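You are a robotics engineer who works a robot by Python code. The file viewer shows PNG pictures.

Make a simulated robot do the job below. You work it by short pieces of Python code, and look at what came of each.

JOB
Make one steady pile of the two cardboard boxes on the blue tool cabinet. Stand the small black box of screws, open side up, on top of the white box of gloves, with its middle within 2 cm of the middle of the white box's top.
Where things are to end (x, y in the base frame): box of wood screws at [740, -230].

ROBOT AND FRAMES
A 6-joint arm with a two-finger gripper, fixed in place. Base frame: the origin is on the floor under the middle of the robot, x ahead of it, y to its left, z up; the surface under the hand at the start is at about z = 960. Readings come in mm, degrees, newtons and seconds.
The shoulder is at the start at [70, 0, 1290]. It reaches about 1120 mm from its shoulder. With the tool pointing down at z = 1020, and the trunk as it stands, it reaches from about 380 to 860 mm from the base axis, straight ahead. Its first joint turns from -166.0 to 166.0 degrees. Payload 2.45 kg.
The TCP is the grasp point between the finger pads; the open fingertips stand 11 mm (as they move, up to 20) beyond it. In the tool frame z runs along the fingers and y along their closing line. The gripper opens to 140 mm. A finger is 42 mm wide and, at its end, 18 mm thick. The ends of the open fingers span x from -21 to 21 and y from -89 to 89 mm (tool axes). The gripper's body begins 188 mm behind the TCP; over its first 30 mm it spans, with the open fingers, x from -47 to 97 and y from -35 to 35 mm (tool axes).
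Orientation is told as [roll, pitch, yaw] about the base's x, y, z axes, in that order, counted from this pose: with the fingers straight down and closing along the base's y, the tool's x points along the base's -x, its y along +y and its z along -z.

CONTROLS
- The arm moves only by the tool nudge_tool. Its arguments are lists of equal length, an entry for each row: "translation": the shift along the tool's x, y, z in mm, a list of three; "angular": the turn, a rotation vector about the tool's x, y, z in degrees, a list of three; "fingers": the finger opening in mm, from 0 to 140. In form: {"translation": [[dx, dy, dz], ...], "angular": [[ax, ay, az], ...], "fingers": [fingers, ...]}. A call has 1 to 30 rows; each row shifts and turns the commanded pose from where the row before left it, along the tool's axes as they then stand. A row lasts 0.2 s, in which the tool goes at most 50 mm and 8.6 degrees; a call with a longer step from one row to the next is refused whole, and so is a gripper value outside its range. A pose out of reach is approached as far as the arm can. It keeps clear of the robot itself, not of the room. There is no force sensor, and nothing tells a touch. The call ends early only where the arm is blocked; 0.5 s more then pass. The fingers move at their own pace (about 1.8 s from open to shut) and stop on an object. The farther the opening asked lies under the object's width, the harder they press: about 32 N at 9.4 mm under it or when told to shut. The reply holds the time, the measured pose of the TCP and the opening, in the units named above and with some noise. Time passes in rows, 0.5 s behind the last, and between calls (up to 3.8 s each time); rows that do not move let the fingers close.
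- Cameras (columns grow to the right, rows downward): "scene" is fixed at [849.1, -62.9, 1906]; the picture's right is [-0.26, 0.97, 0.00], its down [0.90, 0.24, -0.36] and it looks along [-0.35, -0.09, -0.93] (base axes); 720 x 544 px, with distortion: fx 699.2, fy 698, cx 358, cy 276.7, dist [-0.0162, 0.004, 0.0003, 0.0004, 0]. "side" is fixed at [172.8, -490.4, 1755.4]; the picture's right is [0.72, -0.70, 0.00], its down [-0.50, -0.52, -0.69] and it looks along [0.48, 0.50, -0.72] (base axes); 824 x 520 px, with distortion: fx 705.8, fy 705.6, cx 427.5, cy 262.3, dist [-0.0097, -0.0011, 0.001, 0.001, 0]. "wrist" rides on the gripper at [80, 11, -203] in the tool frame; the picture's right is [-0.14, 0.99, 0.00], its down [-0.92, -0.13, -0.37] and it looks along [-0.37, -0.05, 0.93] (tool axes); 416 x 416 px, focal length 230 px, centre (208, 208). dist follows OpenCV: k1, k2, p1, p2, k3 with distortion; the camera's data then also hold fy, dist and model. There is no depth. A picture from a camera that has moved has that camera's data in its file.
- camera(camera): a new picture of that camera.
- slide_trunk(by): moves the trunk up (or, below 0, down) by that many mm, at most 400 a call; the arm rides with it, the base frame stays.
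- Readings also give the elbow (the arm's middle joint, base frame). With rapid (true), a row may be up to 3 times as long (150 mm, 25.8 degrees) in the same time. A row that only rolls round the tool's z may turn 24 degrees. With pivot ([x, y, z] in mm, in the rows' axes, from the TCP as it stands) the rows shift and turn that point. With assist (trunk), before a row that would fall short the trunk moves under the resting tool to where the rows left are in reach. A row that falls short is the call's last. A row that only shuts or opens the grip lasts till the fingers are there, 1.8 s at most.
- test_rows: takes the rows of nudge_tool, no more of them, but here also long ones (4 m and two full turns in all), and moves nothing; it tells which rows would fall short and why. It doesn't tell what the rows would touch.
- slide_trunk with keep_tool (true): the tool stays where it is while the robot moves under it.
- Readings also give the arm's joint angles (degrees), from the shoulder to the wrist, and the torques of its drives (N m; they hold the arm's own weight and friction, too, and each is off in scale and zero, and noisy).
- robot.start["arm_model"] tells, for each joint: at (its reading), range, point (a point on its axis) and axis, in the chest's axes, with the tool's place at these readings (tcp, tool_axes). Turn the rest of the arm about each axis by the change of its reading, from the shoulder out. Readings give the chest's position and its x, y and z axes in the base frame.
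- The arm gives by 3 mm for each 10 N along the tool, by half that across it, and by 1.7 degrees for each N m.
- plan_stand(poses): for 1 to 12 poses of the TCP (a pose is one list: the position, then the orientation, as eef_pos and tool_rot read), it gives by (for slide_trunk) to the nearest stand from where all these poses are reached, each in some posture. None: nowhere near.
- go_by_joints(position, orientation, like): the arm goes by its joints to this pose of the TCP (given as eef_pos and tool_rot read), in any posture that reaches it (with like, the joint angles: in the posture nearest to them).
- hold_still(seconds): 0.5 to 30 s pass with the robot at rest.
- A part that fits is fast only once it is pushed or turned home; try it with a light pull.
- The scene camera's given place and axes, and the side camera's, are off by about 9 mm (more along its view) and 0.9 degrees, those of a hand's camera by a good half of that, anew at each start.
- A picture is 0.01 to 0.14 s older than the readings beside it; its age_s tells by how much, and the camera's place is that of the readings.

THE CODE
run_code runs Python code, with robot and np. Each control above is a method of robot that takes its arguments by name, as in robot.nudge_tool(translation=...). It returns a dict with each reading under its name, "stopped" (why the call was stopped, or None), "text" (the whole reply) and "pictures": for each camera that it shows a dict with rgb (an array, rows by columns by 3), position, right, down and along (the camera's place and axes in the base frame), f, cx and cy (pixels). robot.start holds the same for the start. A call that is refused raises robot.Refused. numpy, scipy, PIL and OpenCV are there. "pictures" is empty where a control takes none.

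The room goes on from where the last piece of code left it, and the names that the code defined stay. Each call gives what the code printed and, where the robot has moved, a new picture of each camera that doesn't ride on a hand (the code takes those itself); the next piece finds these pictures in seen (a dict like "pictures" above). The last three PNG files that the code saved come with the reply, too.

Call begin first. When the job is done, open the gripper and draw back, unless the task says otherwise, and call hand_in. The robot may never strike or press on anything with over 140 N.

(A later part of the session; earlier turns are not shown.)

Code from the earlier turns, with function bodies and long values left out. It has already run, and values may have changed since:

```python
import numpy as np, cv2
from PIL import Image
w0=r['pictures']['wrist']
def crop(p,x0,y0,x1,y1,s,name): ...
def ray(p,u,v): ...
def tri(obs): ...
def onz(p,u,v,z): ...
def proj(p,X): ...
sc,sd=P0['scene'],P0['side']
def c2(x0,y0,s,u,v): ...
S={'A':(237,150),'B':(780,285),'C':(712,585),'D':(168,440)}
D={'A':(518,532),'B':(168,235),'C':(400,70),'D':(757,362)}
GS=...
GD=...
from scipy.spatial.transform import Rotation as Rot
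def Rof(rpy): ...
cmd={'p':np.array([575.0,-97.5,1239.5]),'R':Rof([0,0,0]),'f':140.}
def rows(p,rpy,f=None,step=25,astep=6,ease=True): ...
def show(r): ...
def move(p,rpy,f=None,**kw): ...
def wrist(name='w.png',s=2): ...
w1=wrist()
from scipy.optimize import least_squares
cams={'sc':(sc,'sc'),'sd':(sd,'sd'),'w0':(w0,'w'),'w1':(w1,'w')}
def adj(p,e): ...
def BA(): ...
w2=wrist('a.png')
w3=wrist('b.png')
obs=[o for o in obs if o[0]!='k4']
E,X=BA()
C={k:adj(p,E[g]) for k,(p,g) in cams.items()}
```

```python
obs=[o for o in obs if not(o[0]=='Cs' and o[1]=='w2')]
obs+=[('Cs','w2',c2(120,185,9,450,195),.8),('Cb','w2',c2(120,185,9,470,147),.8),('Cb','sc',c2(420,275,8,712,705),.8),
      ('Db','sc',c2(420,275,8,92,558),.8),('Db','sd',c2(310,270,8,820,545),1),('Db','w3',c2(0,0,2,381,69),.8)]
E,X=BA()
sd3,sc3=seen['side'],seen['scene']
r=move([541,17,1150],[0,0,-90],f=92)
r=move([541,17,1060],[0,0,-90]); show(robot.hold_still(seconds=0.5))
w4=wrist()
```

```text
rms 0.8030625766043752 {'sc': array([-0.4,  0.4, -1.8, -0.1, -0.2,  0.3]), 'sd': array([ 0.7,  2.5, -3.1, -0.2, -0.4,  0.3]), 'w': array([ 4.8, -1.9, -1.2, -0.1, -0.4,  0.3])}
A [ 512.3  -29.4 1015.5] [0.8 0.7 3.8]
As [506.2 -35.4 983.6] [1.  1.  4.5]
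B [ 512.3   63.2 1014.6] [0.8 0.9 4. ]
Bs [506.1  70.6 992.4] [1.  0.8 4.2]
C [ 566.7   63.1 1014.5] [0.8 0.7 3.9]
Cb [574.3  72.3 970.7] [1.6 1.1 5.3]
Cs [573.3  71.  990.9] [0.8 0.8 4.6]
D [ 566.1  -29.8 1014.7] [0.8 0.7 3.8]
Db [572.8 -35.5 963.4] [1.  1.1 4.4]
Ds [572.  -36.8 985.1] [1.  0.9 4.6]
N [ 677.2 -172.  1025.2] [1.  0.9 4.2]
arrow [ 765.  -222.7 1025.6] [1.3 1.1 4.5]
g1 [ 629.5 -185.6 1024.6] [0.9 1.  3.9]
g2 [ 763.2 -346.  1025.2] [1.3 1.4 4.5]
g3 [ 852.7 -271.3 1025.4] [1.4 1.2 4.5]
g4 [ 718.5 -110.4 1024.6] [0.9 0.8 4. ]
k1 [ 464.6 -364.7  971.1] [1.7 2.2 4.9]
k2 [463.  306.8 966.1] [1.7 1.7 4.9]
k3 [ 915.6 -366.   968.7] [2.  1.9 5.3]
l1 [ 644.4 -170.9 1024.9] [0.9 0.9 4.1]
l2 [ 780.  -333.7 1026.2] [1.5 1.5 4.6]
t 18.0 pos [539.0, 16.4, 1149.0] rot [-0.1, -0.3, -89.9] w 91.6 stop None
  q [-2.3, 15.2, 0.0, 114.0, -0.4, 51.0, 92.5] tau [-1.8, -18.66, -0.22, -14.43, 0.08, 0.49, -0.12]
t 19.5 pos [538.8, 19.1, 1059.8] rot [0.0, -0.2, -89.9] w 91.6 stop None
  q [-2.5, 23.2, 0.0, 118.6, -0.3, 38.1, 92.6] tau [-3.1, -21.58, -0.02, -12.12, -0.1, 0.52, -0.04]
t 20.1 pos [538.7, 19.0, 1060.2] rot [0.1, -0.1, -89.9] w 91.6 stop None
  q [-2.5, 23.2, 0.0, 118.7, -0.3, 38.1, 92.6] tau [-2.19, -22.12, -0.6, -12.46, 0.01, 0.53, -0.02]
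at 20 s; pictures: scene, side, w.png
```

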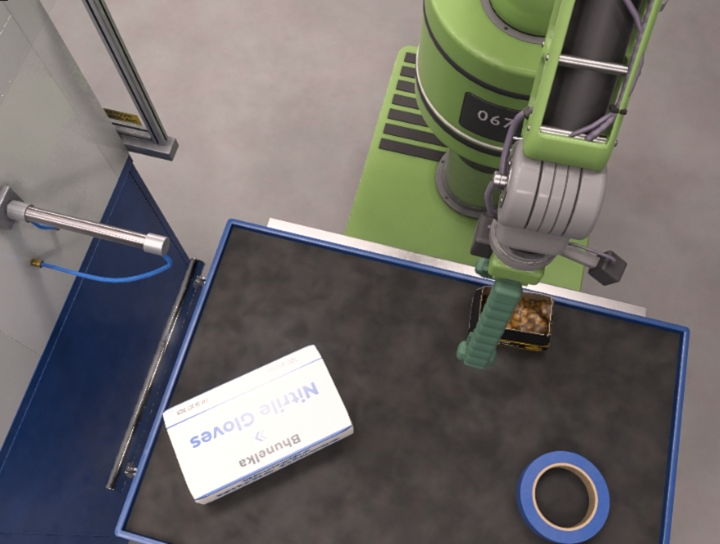

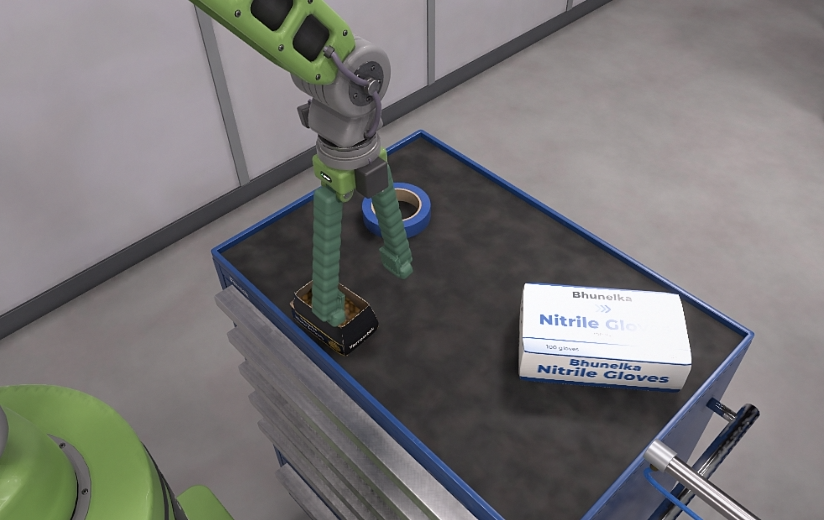

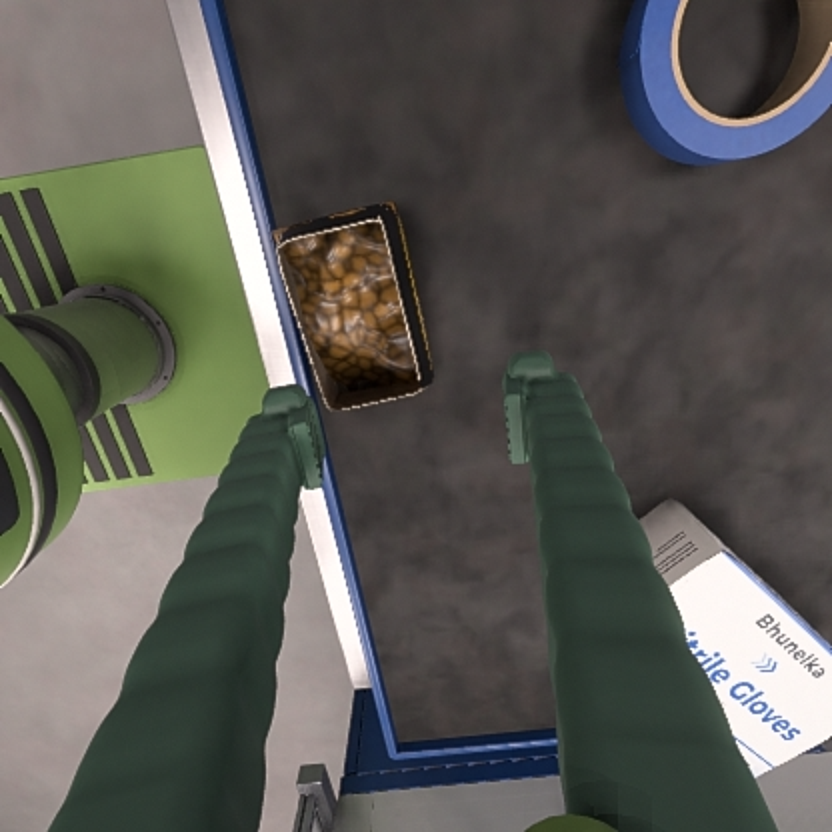

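```python
sc4,sd4=seen['scene'],seen['side']
r=move([541,17,1130],[0,0,-90]); show(robot.hold_still(seconds=2))
w5=wrist()
sc5=robot.camera(camera='scene')['pictures']['scene'];sd5=robot.camera(camera='side')['pictures']['side']
crop(sc5,455,270,575,370,8,'a.png')
crop(sd5,275,270,395,370,8,'b.png')
crop(w5,130,95,230,195,9,'c.png')
```

```text
t 21.4 pos [540.0, 19.0, 1129.8] rot [0.1, -0.1, -89.9] w 91.6 stop None
  q [-2.3, 16.6, 0.0, 115.4, -0.2, 47.9, 92.4] tau [-2.98, -19.06, 0.41, -13.75, -0.12, 0.57, -0.01]
t 23.4 pos [539.9, 19.0, 1129.5] rot [0.1, -0.1, -89.9] w 91.6 stop None
  q [-2.3, 16.7, 0.0, 115.3, -0.2, 47.9, 92.4] tau [-2.62, -19.71, -0.47, -13.03, -0.04, 0.45, -0.04]
at 23 s; pictures: scene, side, a.png, b.png, c.png
```

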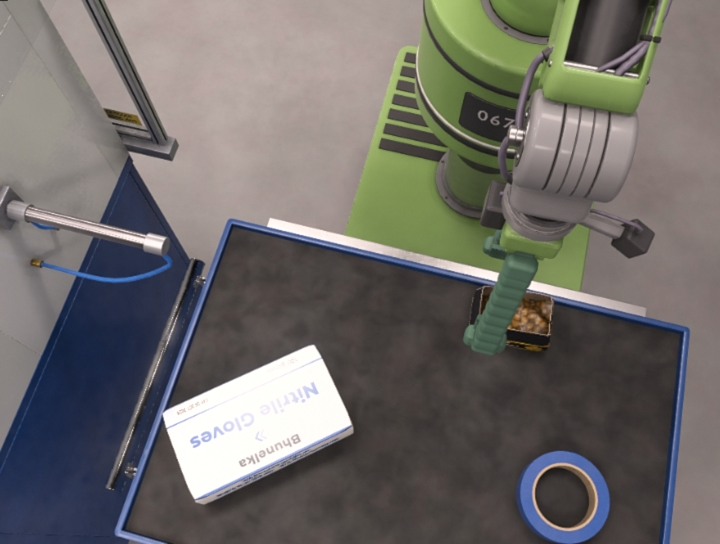

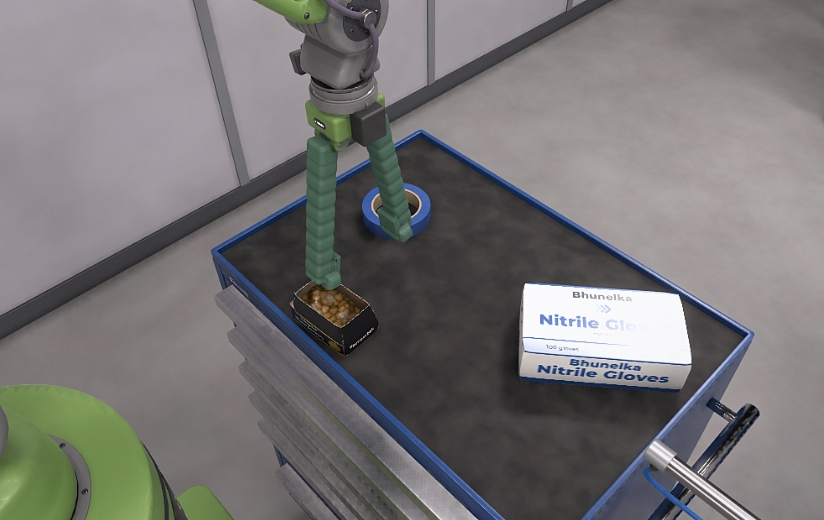

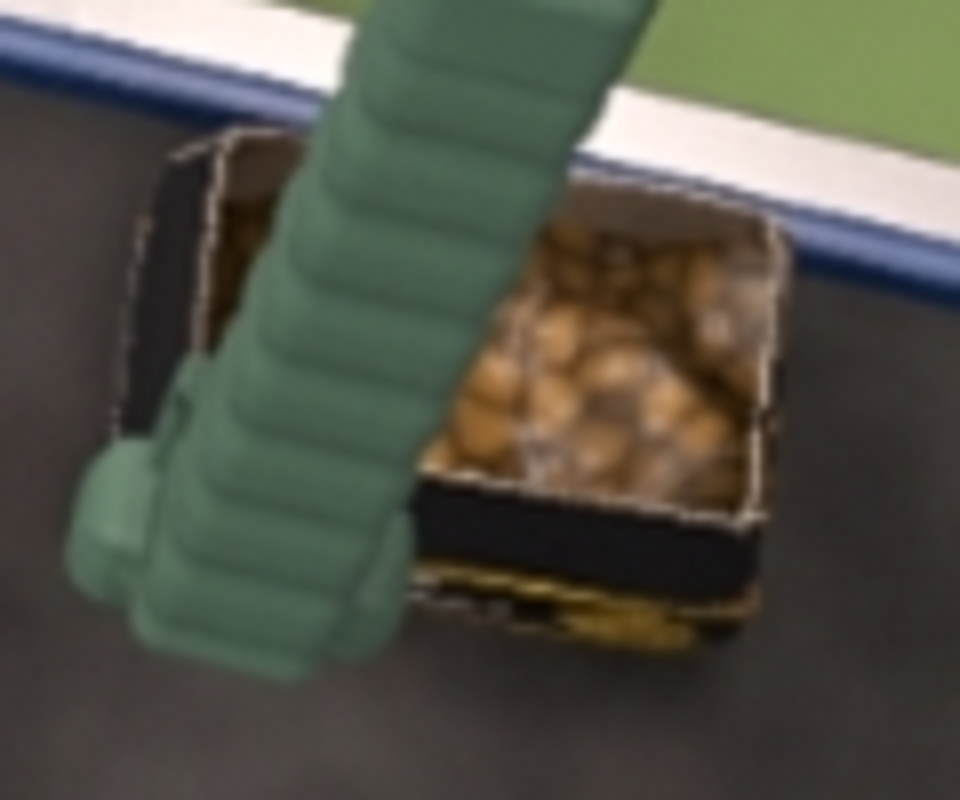

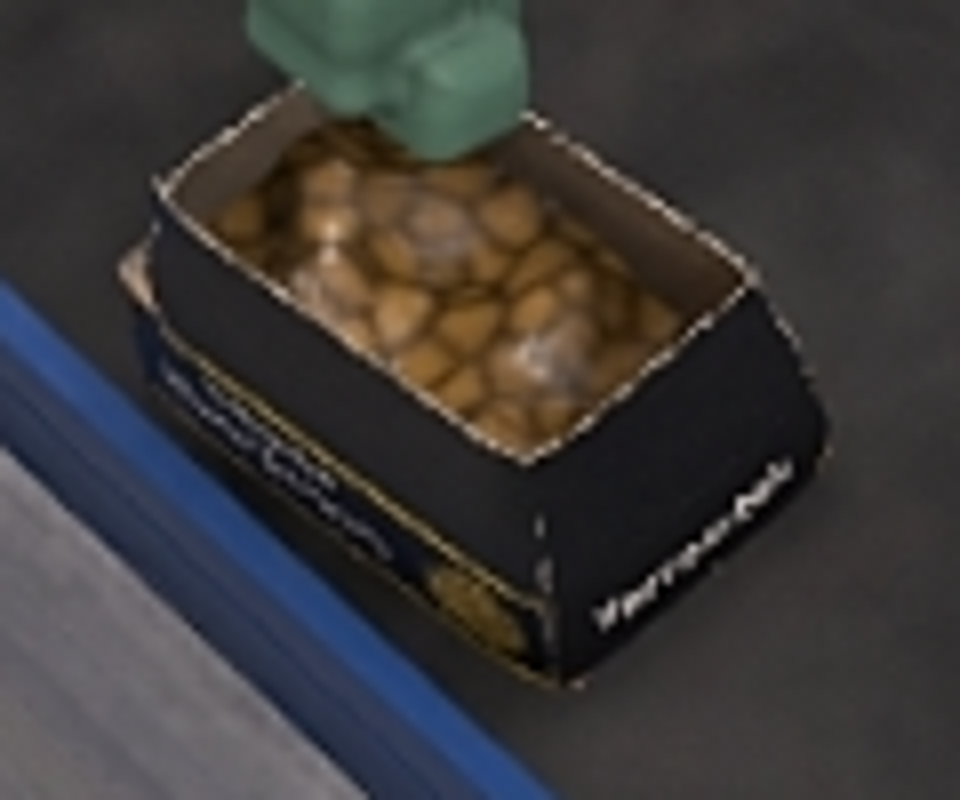

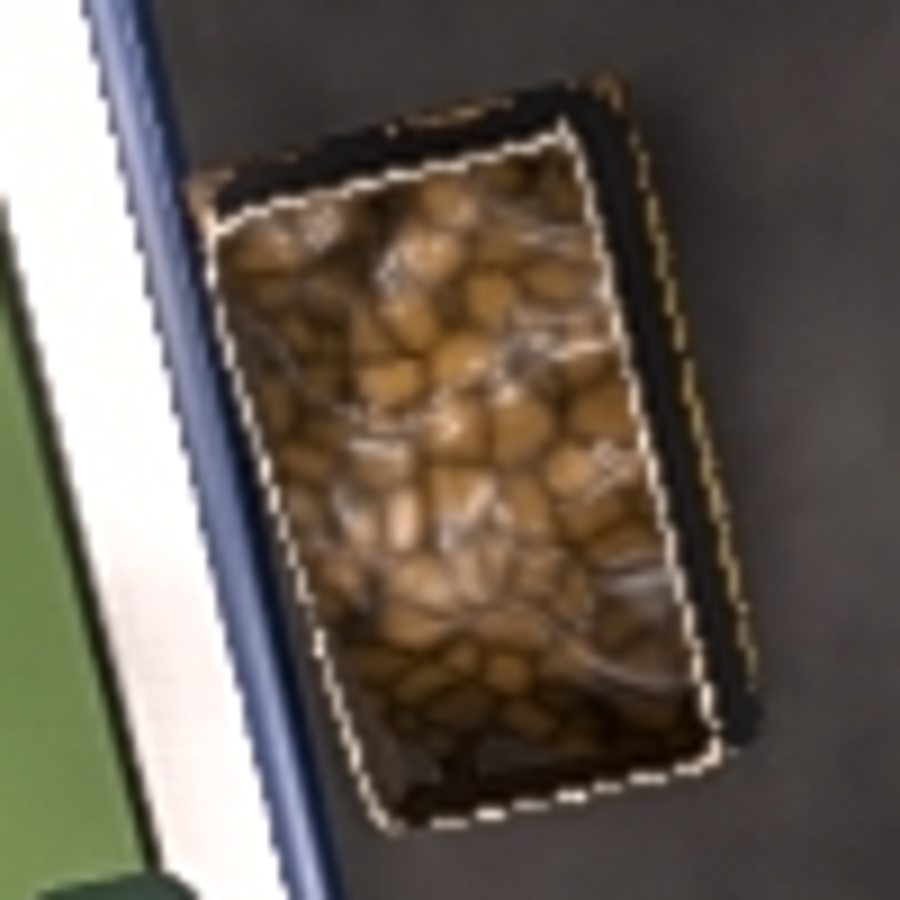

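```python
cams['w4']=(w4,'w');cams['w5']=(w5,'w')
for k,v in {'A':(226,135),'B':(770,222),'C':(752,518),'Cs':(752,605)}.items(): obs.append(('n'+k,'sc',c2(455,270,8,*v),.7))
for k,v in {'A':(527,460),'B':(162,190),'D':(752,277),'Bs':(120,265)}.items(): obs.append(('n'+k,'sd',c2(275,270,8,*v),.7))
for k,v in {'A':(390,826),'B':(210,228),'C':(568,130),'D':(720,760),'Bs':(193,187),'Cs':(615,78)}.items(): obs.append(('n'+k,'w5',c2(130,95,9,*v),.5))
for k,v in {'A':(333,409),'B':(278,244),'C':(382,218),'D':(422,391),'Cs':(394,203)}.items(): obs.append(('n'+k,'w4',c2(0,0,2,*v),.7))
obs+=[('k1','w4',c2(0,0,2,393,756),.8),('g4','w4',c2(0,0,2,724,549),.8),('arrow','w4',c2(0,0,2,775,670),1)]
E,X=BA()
C={k:adj(p,E[g]) for k,(p,g) in cams.items()}
cb=np.mean([X['n'+k] for k in 'ABCD'],0);dv=X['nB']-X['nA']+X['nC']-X['nD']
print('centre',cb,'dir',np.degrees(np.arctan2(dv[1],dv[0])))
print('rim line in w5',[onz(C['w5'],*c2(130,95,9,*uv),969) for uv in [(88,10),(150,10),(288,890),(345,890)]])
print('rim foot',[onz(C['w5'],*c2(130,95,9,*uv),958) for uv in [(150,10),(345,890)]])
crop(sd4,285,230,425,360,7,'a.png')
crop(sd3,545,170,625,320,6,'b.png')
```

```text
rms 0.8956237920264747 {'sc': array([-0.4,  0.2, -2.1, -0.1, -0.2,  0.5]), 'sd': array([-0.3,  3.3, -3.4, -0.2, -0.4,  0.3]), 'w': array([ 2.2, -1.6, -1.2,  0. , -0. ,  0.5])}
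A [ 511.9  -28.7 1014.8] [0.7 0.7 3.7]
As [505.7 -34.6 982.6] [0.9 1.  4.4]
B [ 512.    64.2 1013.6] [0.7 1.1 4. ]
Bs [505.9  71.4 992.2] [0.9 0.8 4.1]
C [ 566.5   63.8 1013.9] [0.7 0.8 3.8]
Cb [574.5  73.2 971. ] [1.5 1.1 5.2]
Cs [573.1  71.6 990.8] [0.8 0.8 4.5]
D [ 565.7  -29.2 1014.3] [0.7 0.7 3.7]
Db [572.5 -34.6 962.6] [1.  1.1 4.4]
Ds [571.7 -36.1 984.3] [1.  1.  4.5]
N [ 676.8 -171.6 1025. ] [1.  0.9 4.1]
arrow [ 764.8 -222.2 1025.3] [1.1 1.  4. ]
g1 [ 628.9 -185.  1024.3] [0.9 1.  3.9]
g2 [ 762.5 -345.6 1025.3] [1.3 1.4 4.3]
g3 [ 851.9 -271.1 1026.2] [1.4 1.2 4.4]
g4 [ 718.3 -109.9 1024.4] [0.8 0.8 3.8]
k1 [ 463.3 -364.4  968.3] [1.4 2.  4.4]
k2 [463.1 308.  964.7] [1.7 1.6 4.8]
k3 [ 914.8 -365.7  969.2] [2.  1.8 5.2]
l1 [ 643.9 -170.5 1024.6] [0.9 0.9 4. ]
l2 [ 779.3 -333.3 1026.3] [1.5 1.4 4.4]
nA [ 490.1   15.4 1013.1] [1.  0.8 3.8]
nB [ 482.4  107.2 1012.9] [1.  0.9 4. ]
nBs [475.1 114.2 993.2] [0.9 1.  4.1]
nC [ 534.7  112.3 1011.1] [1.4 1.  5.9]
nCs [541.7 119.4 987.9] [1.3 0.9 6. ]
nD [ 543.2   19.1 1014. ] [0.9 0.8 3.8]
centre [ 512.6   63.5 1012.8] dir 95.00797915052065
rim line in w5 [array([459.3, 142.9, 969. ]), array([469.1, 141.5, 969. ]), array([458.5,  -5.5, 969. ]), array([469.,  -7., 969.])]
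rim foot [array([466.6, 142.7, 958. ]), array([466.5, -10.3, 958. ])]
at 23 s; pictures: a.png, b.png
```

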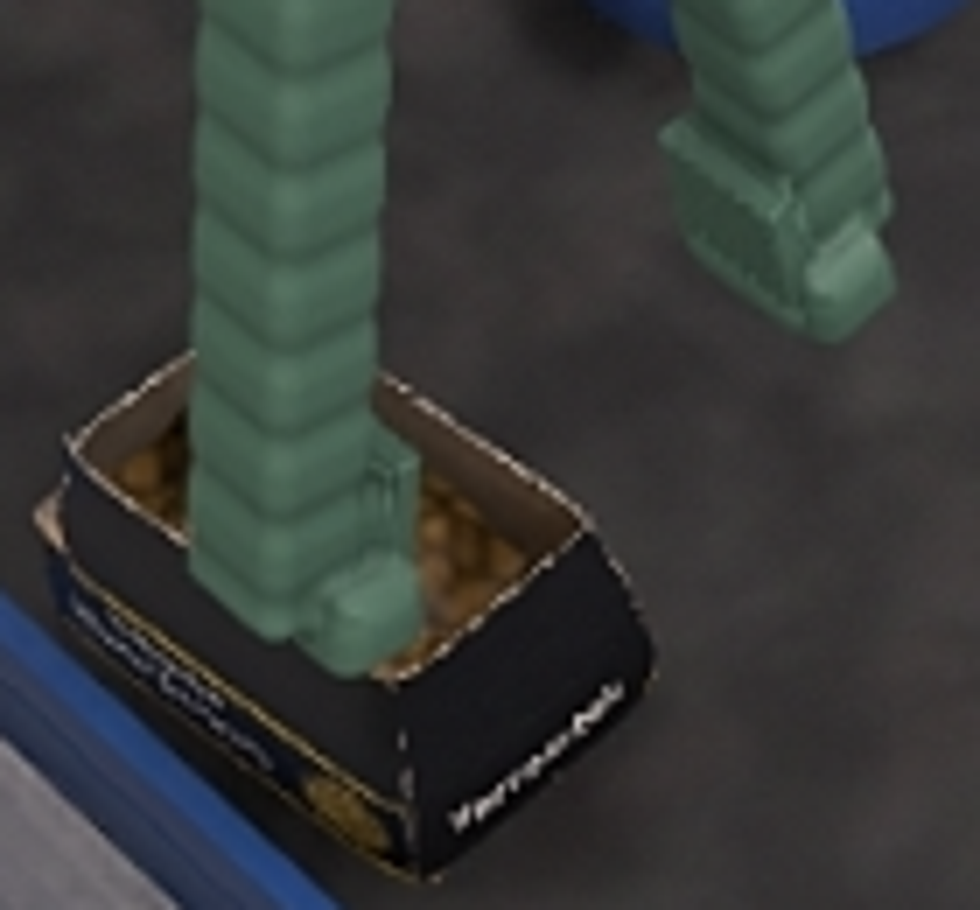

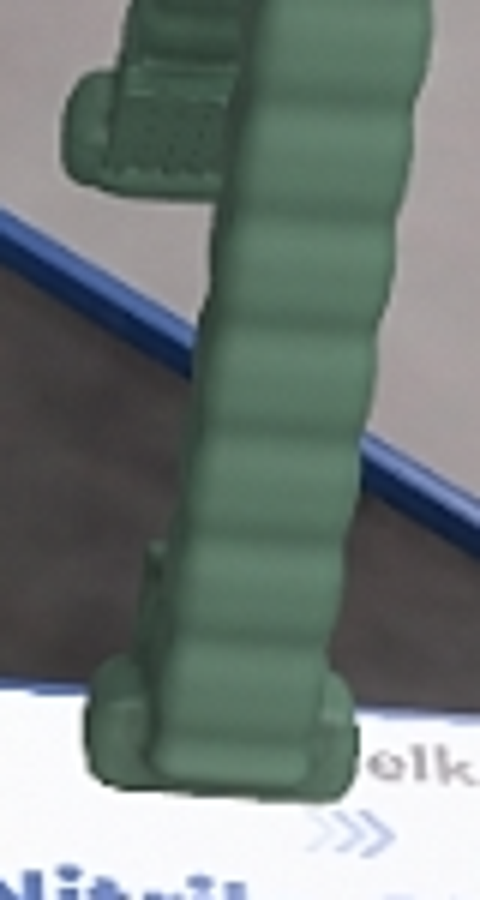

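```python
r=move([513,63.5,1130],[0,0,5],f=134); show(robot.hold_still(seconds=0.5))
w6=wrist()
sc6=robot.camera(camera='scene')['pictures']['scene'];sd6=robot.camera(camera='side')['pictures']['side']
crop(sc6,430,200,620,370,5,'a.png')
crop(sd6,230,160,400,370,5,'b.png')
```

```text
t 28.5 pos [512.3, 64.4, 1129.4] rot [-0.1, -0.1, 5.0] w 134.5 stop None
  q [-8.3, 14.0, 0.0, 119.3, -0.2, 46.5, 3.4] tau [-2.68, -18.66, 0.02, -12.69, -0.03, 0.59, 0.05]
t 29.0 pos [512.1, 64.5, 1129.5] rot [-0.1, -0.1, 5.1] w 134.5 stop None
  q [-8.3, 14.0, 0.0, 119.4, -0.2, 46.5, 3.3] tau [-2.63, -17.89, -0.41, -13.41, -0.06, 0.59, -0.04]
at 29 s; pictures: scene, side, w.png, a.png, b.png
```

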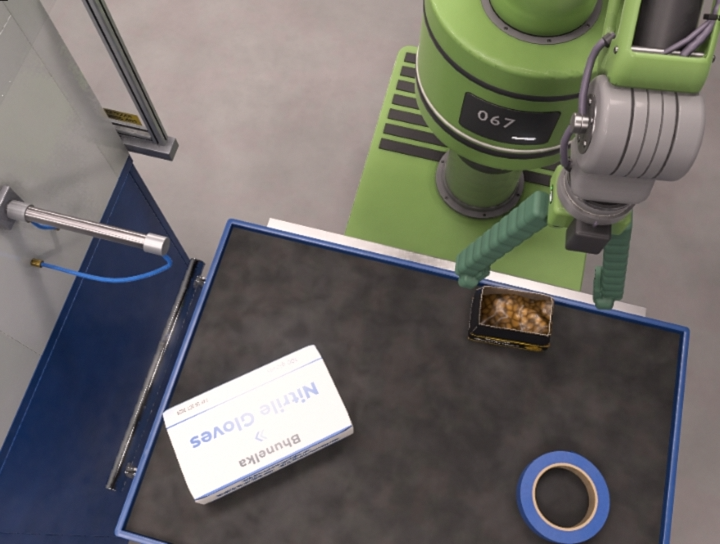

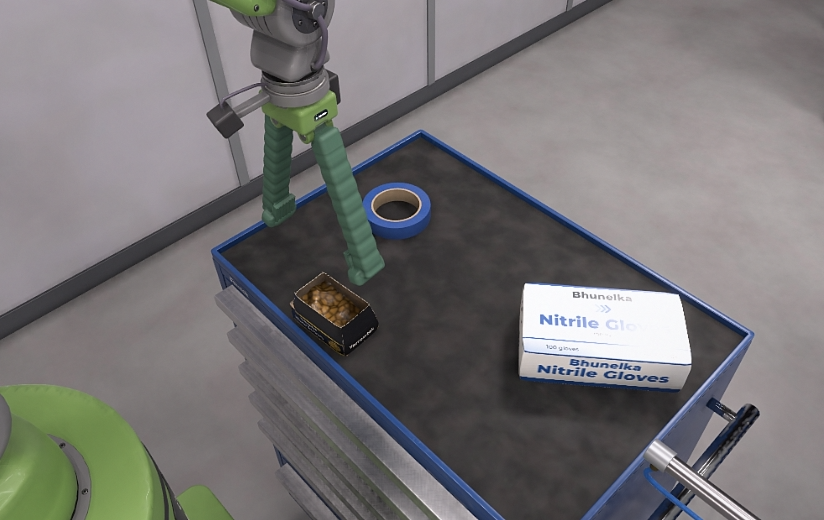

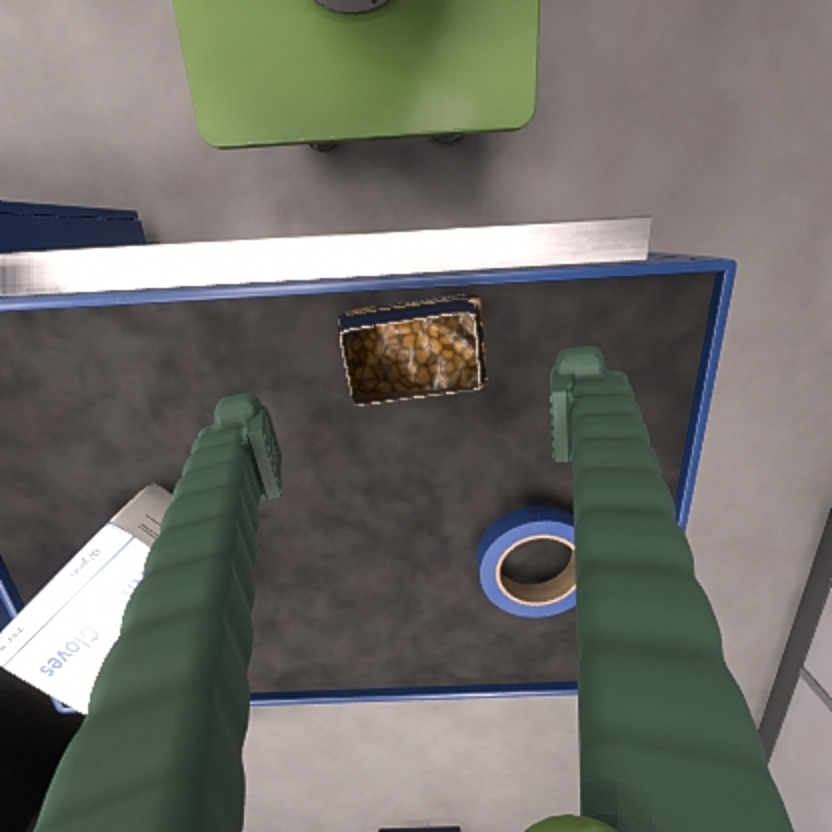

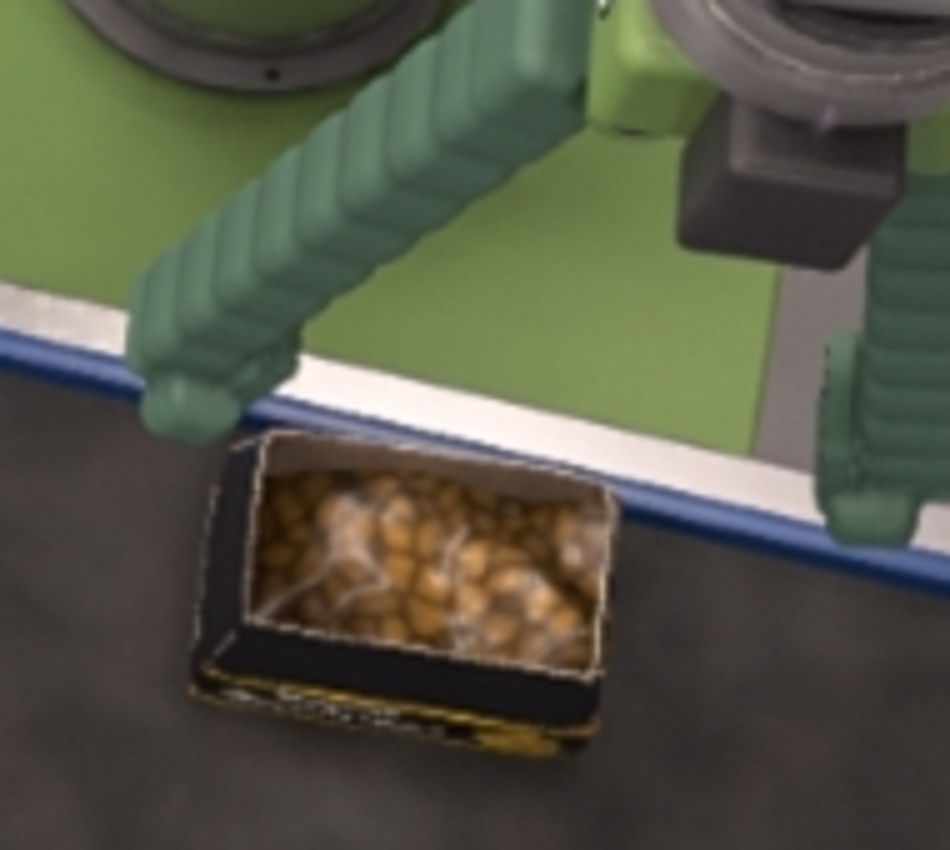

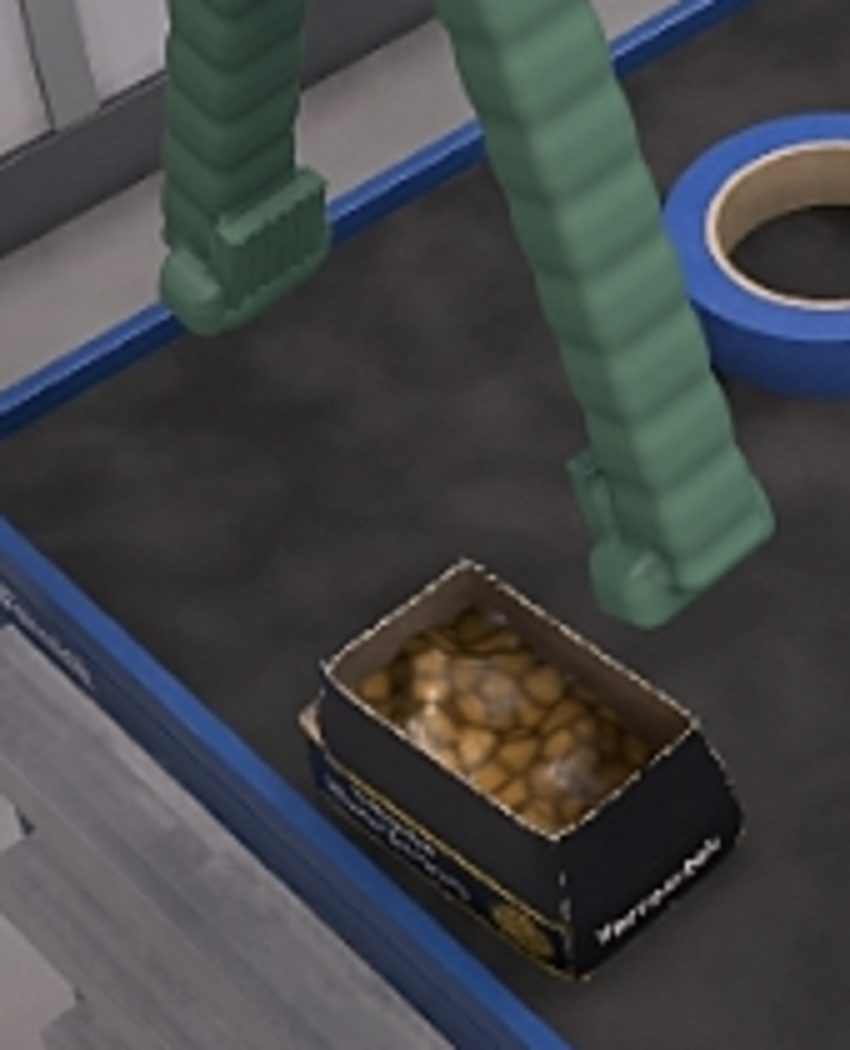

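```python
def overlay(p,pts,name,box,s):
    x0,y0,x1,y1=box
    im=np.array(Image.fromarray(p['rgb']).crop(box).resize(((x1-x0)*s,(y1-y0)*s),Image.BICUBIC))
    for P in pts:
        u,v=proj(p,P);cv2.drawMarker(im,(int((u-x0+.5)*s),int((v-y0+.5)*s)),(255,0,0),cv2.MARKER_CROSS,14,1)
    Image.fromarray(im).save(name)
r=move([513.5,63,1045],[0,0,5],f=136); show(robot.hold_still(seconds=0.5))
w7=wrist()
overlay(adj(w7,E['w']),[X['n'+k] for k in 'ABCD'],'a.png',(100,130,320,270),4)
```

```text
t 30.7 pos [513.8, 63.0, 1044.0] rot [-0.1, -0.1, 5.1] w 136.0 stop None
  q [-8.1, 22.7, 0.0, 122.9, -0.1, 34.3, 3.1] tau [-2.73, -21.14, 0.43, -11.3, -0.05, 0.52, -0.11]
t 31.2 pos [513.5, 63.0, 1044.2] rot [-0.1, -0.1, 5.1] w 136.0 stop None
  q [-8.1, 22.7, 0.0, 122.9, -0.1, 34.3, 3.1] tau [-3.05, -20.48, -0.06, -11.69, -0.06, 0.58, -0.02]
at 31 s; pictures: scene, side, w.png, a.png
```

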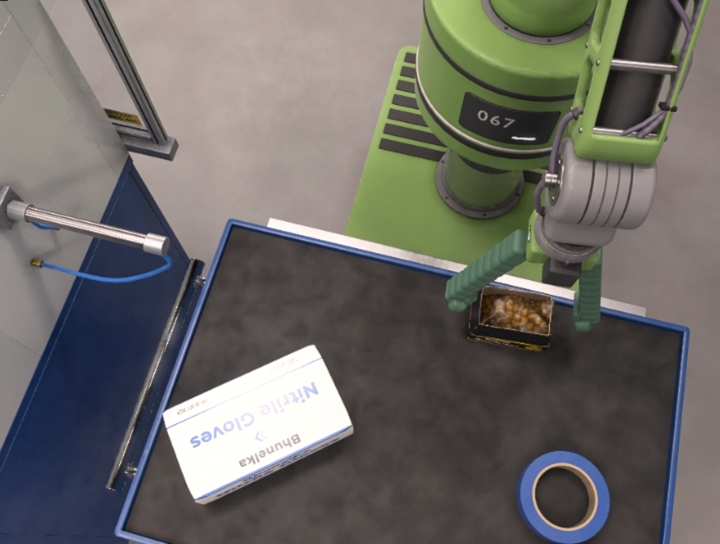

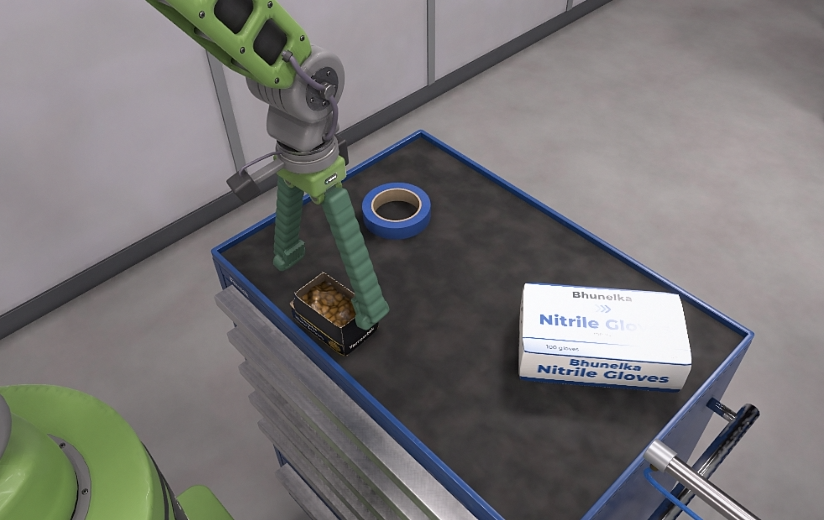

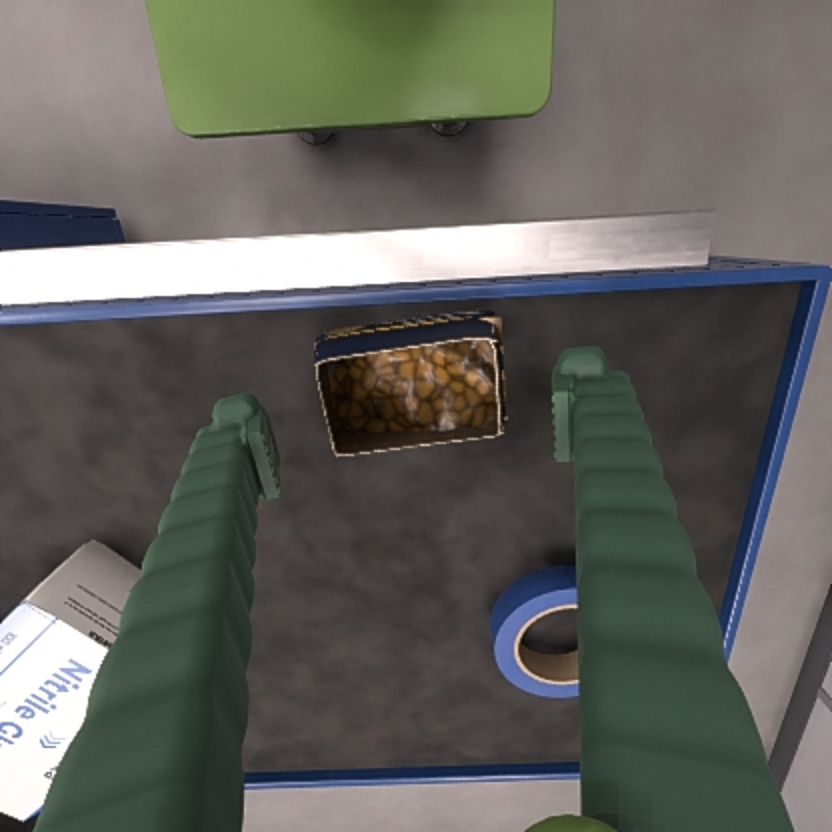

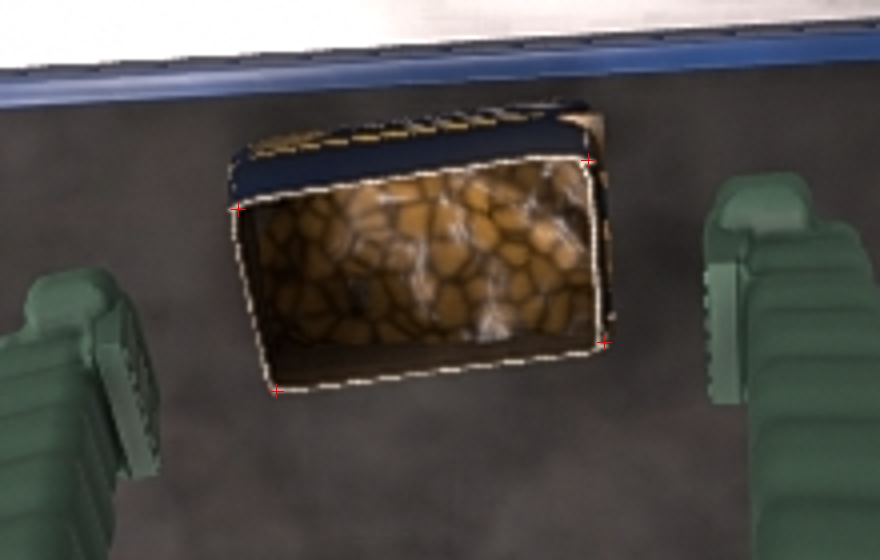

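```python
r=move([513.5,63,984],[0,0,5],step=12); show(robot.hold_still(seconds=0.5))
w8=wrist()
sc8=robot.camera(camera='scene')['pictures']['scene'];sd8=robot.camera(camera='side')['pictures']['side']
crop(sc8,430,260,600,380,6,'a.png')
crop(sd8,265,240,405,380,6,'b.png')
```

```text
t 33.1 pos [512.2, 62.4, 982.4] rot [-0.1, -0.1, 5.1] w 136.0 stop None
  q [-8.2, 29.8, 0.0, 124.1, -0.1, 26.0, 3.2] tau [-2.43, -22.82, 0.06, -9.94, -0.06, 0.49, 0.03]
t 33.6 pos [512.1, 62.4, 982.6] rot [-0.1, -0.1, 5.1] w 136.0 stop None
  q [-8.2, 29.8, 0.0, 124.1, -0.1, 26.0, 3.2] tau [-2.39, -22.63, -0.23, -9.71, -0.03, 0.58, -0.09]
at 34 s; pictures: scene, side, w.png, a.png, b.png
```

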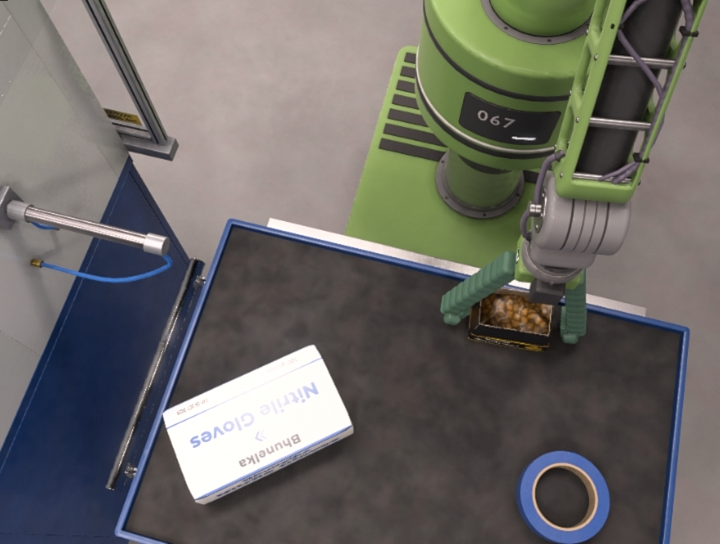

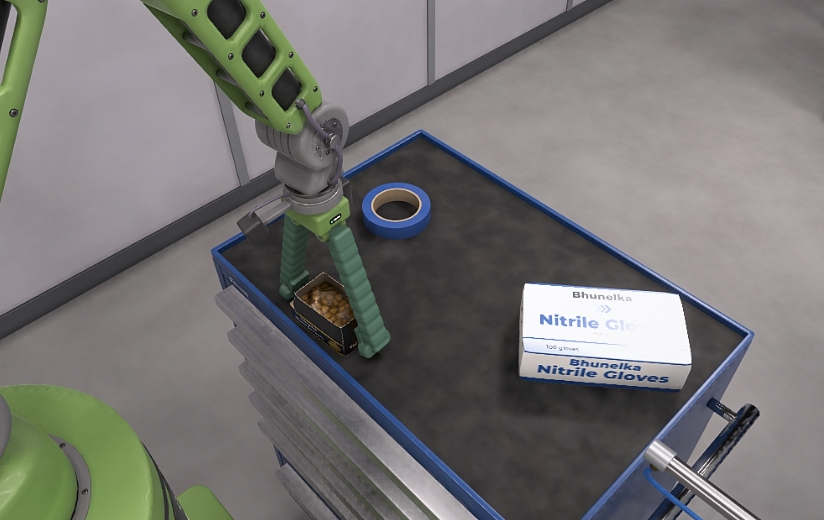

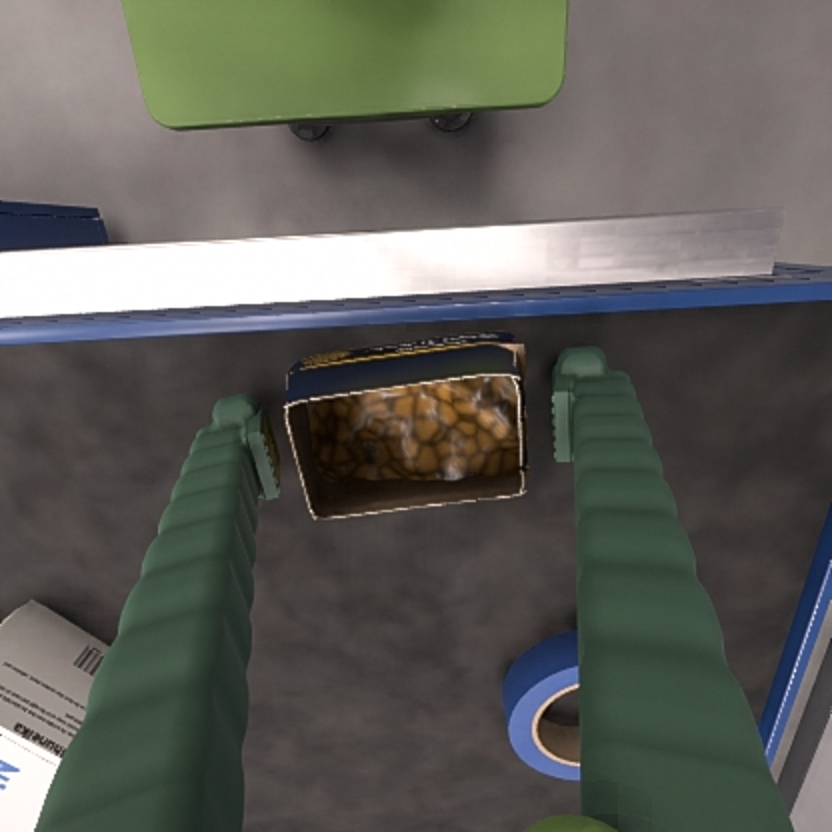

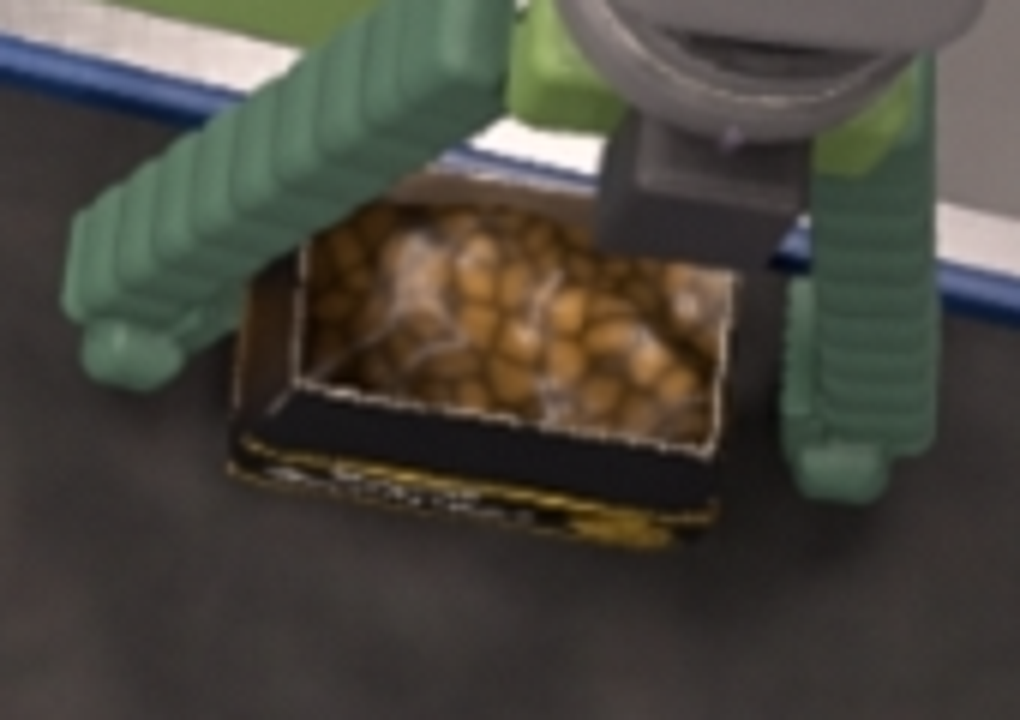

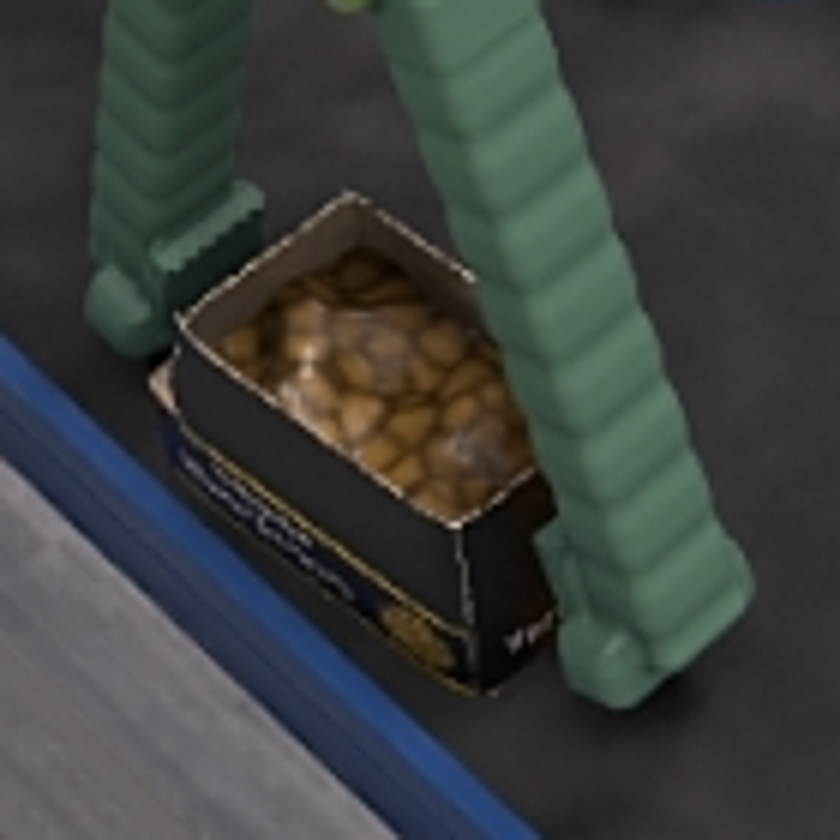

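```python
r=move([513.5,63.5,982],[0,0,5],step=12)
def grip(seq):
    r=robot.nudge_tool(translation=[[0,0,0]]*len(seq),angular=[[0,0,0]]*len(seq),fingers=[float(x) for x in seq]);cmd['f']=float(seq[-1]);show(r);return r
grip([126,118,112,106,100,100])
show(robot.hold_still(seconds=0.6))
w9=wrist()
```

```text
t 34.1 pos [512.8, 63.6, 981.6] rot [-0.1, -0.1, 5.1] w 136.0 stop None
  q [-8.2, 30.1, 0.0, 124.1, -0.1, 25.7, 3.2] tau [-2.85, -22.73, -0.51, -8.95, -0.04, 0.51, -0.03]
t 36.7 pos [511.7, 63.4, 981.4] rot [0.0, -0.2, 5.0] w 113.4 stop None
  q [-8.2, 30.0, 0.0, 124.2, -0.1, 25.6, 3.2] tau [-3.22, -20.83, -0.28, -9.77, 0.75, 0.78, -0.85]
t 37.3 pos [511.6, 63.8, 981.5] rot [0.1, -0.3, 5.3] w 113.4 stop None
  q [-8.2, 29.9, 0.0, 124.3, -0.1, 25.5, 3.1] tau [-3.39, -20.38, -0.3, -11.15, -0.4, 0.6, 0.17]
at 37 s; pictures: scene, side, w.png
```

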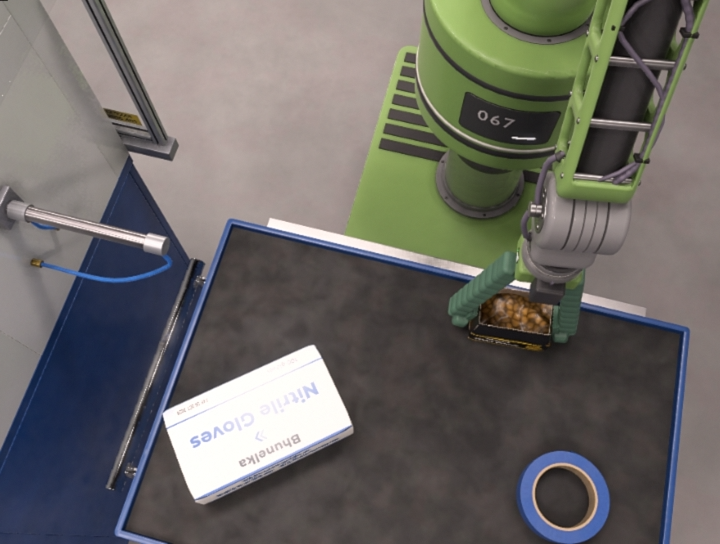

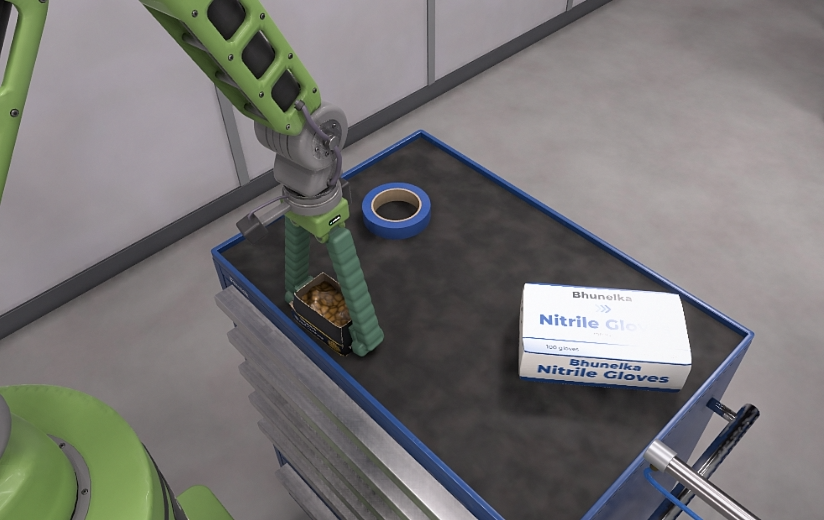

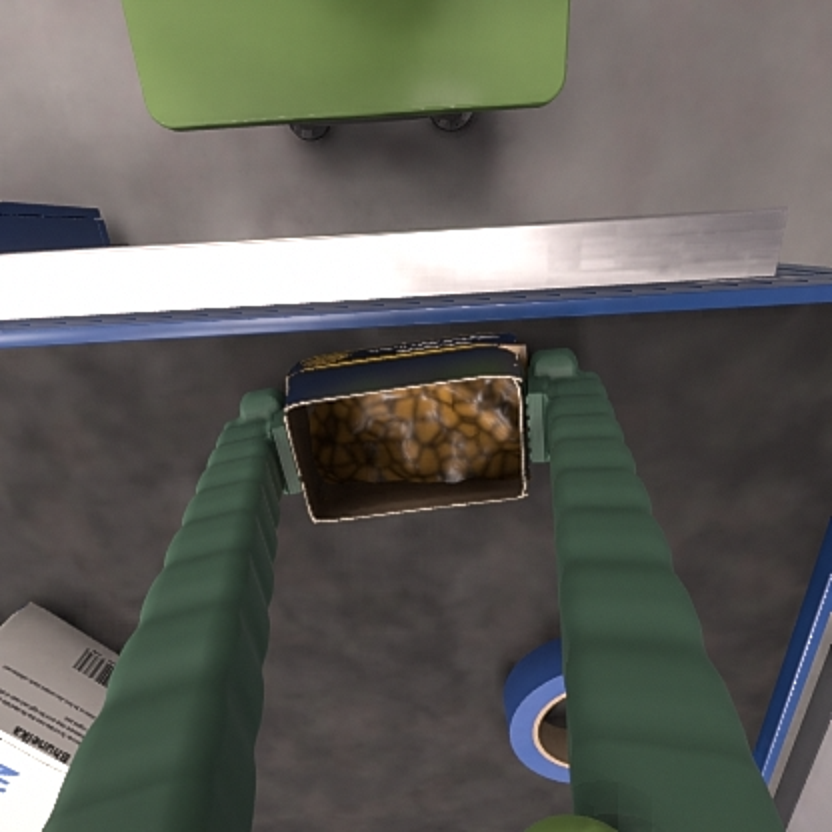

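```python
r=move([514.5,63.5,1014],[0,0,5],step=7); show(robot.hold_still(seconds=1))
w10=wrist()
def pair(a,b,box,s,name):
    ims=[np.array(Image.fromarray(p['rgb']).crop(box).resize(((box[2]-box[0])*s,(box[3]-box[1])*s),Image.BICUBIC)) for p in (a,b)]
    Image.fromarray(np.vstack(ims)).save(name)
pair(w9,w10,(110,155,300,275),4,'a.png')
sd10=robot.camera(camera='side')['pictures']['side']
crop(sd10,265,230,405,370,6,'b.png')
```

```text
t 39.1 pos [513.6, 64.3, 1011.0] rot [-0.1, -0.1, 5.1] w 113.4 stop None
  q [-8.3, 26.4, 0.0, 123.6, -0.1, 29.9, 3.3] tau [-2.2, -23.86, -0.11, -12.44, 0.07, 0.53, -0.11]
t 40.1 pos [513.7, 64.3, 1010.7] rot [-0.1, -0.1, 5.1] w 113.4 stop None
  q [-8.3, 26.4, 0.0, 123.6, -0.1, 29.9, 3.3] tau [-2.69, -24.07, -0.12, -12.19, 0.01, 0.52, -0.06]
at 40 s; pictures: scene, side, w.png, a.png, b.png
```

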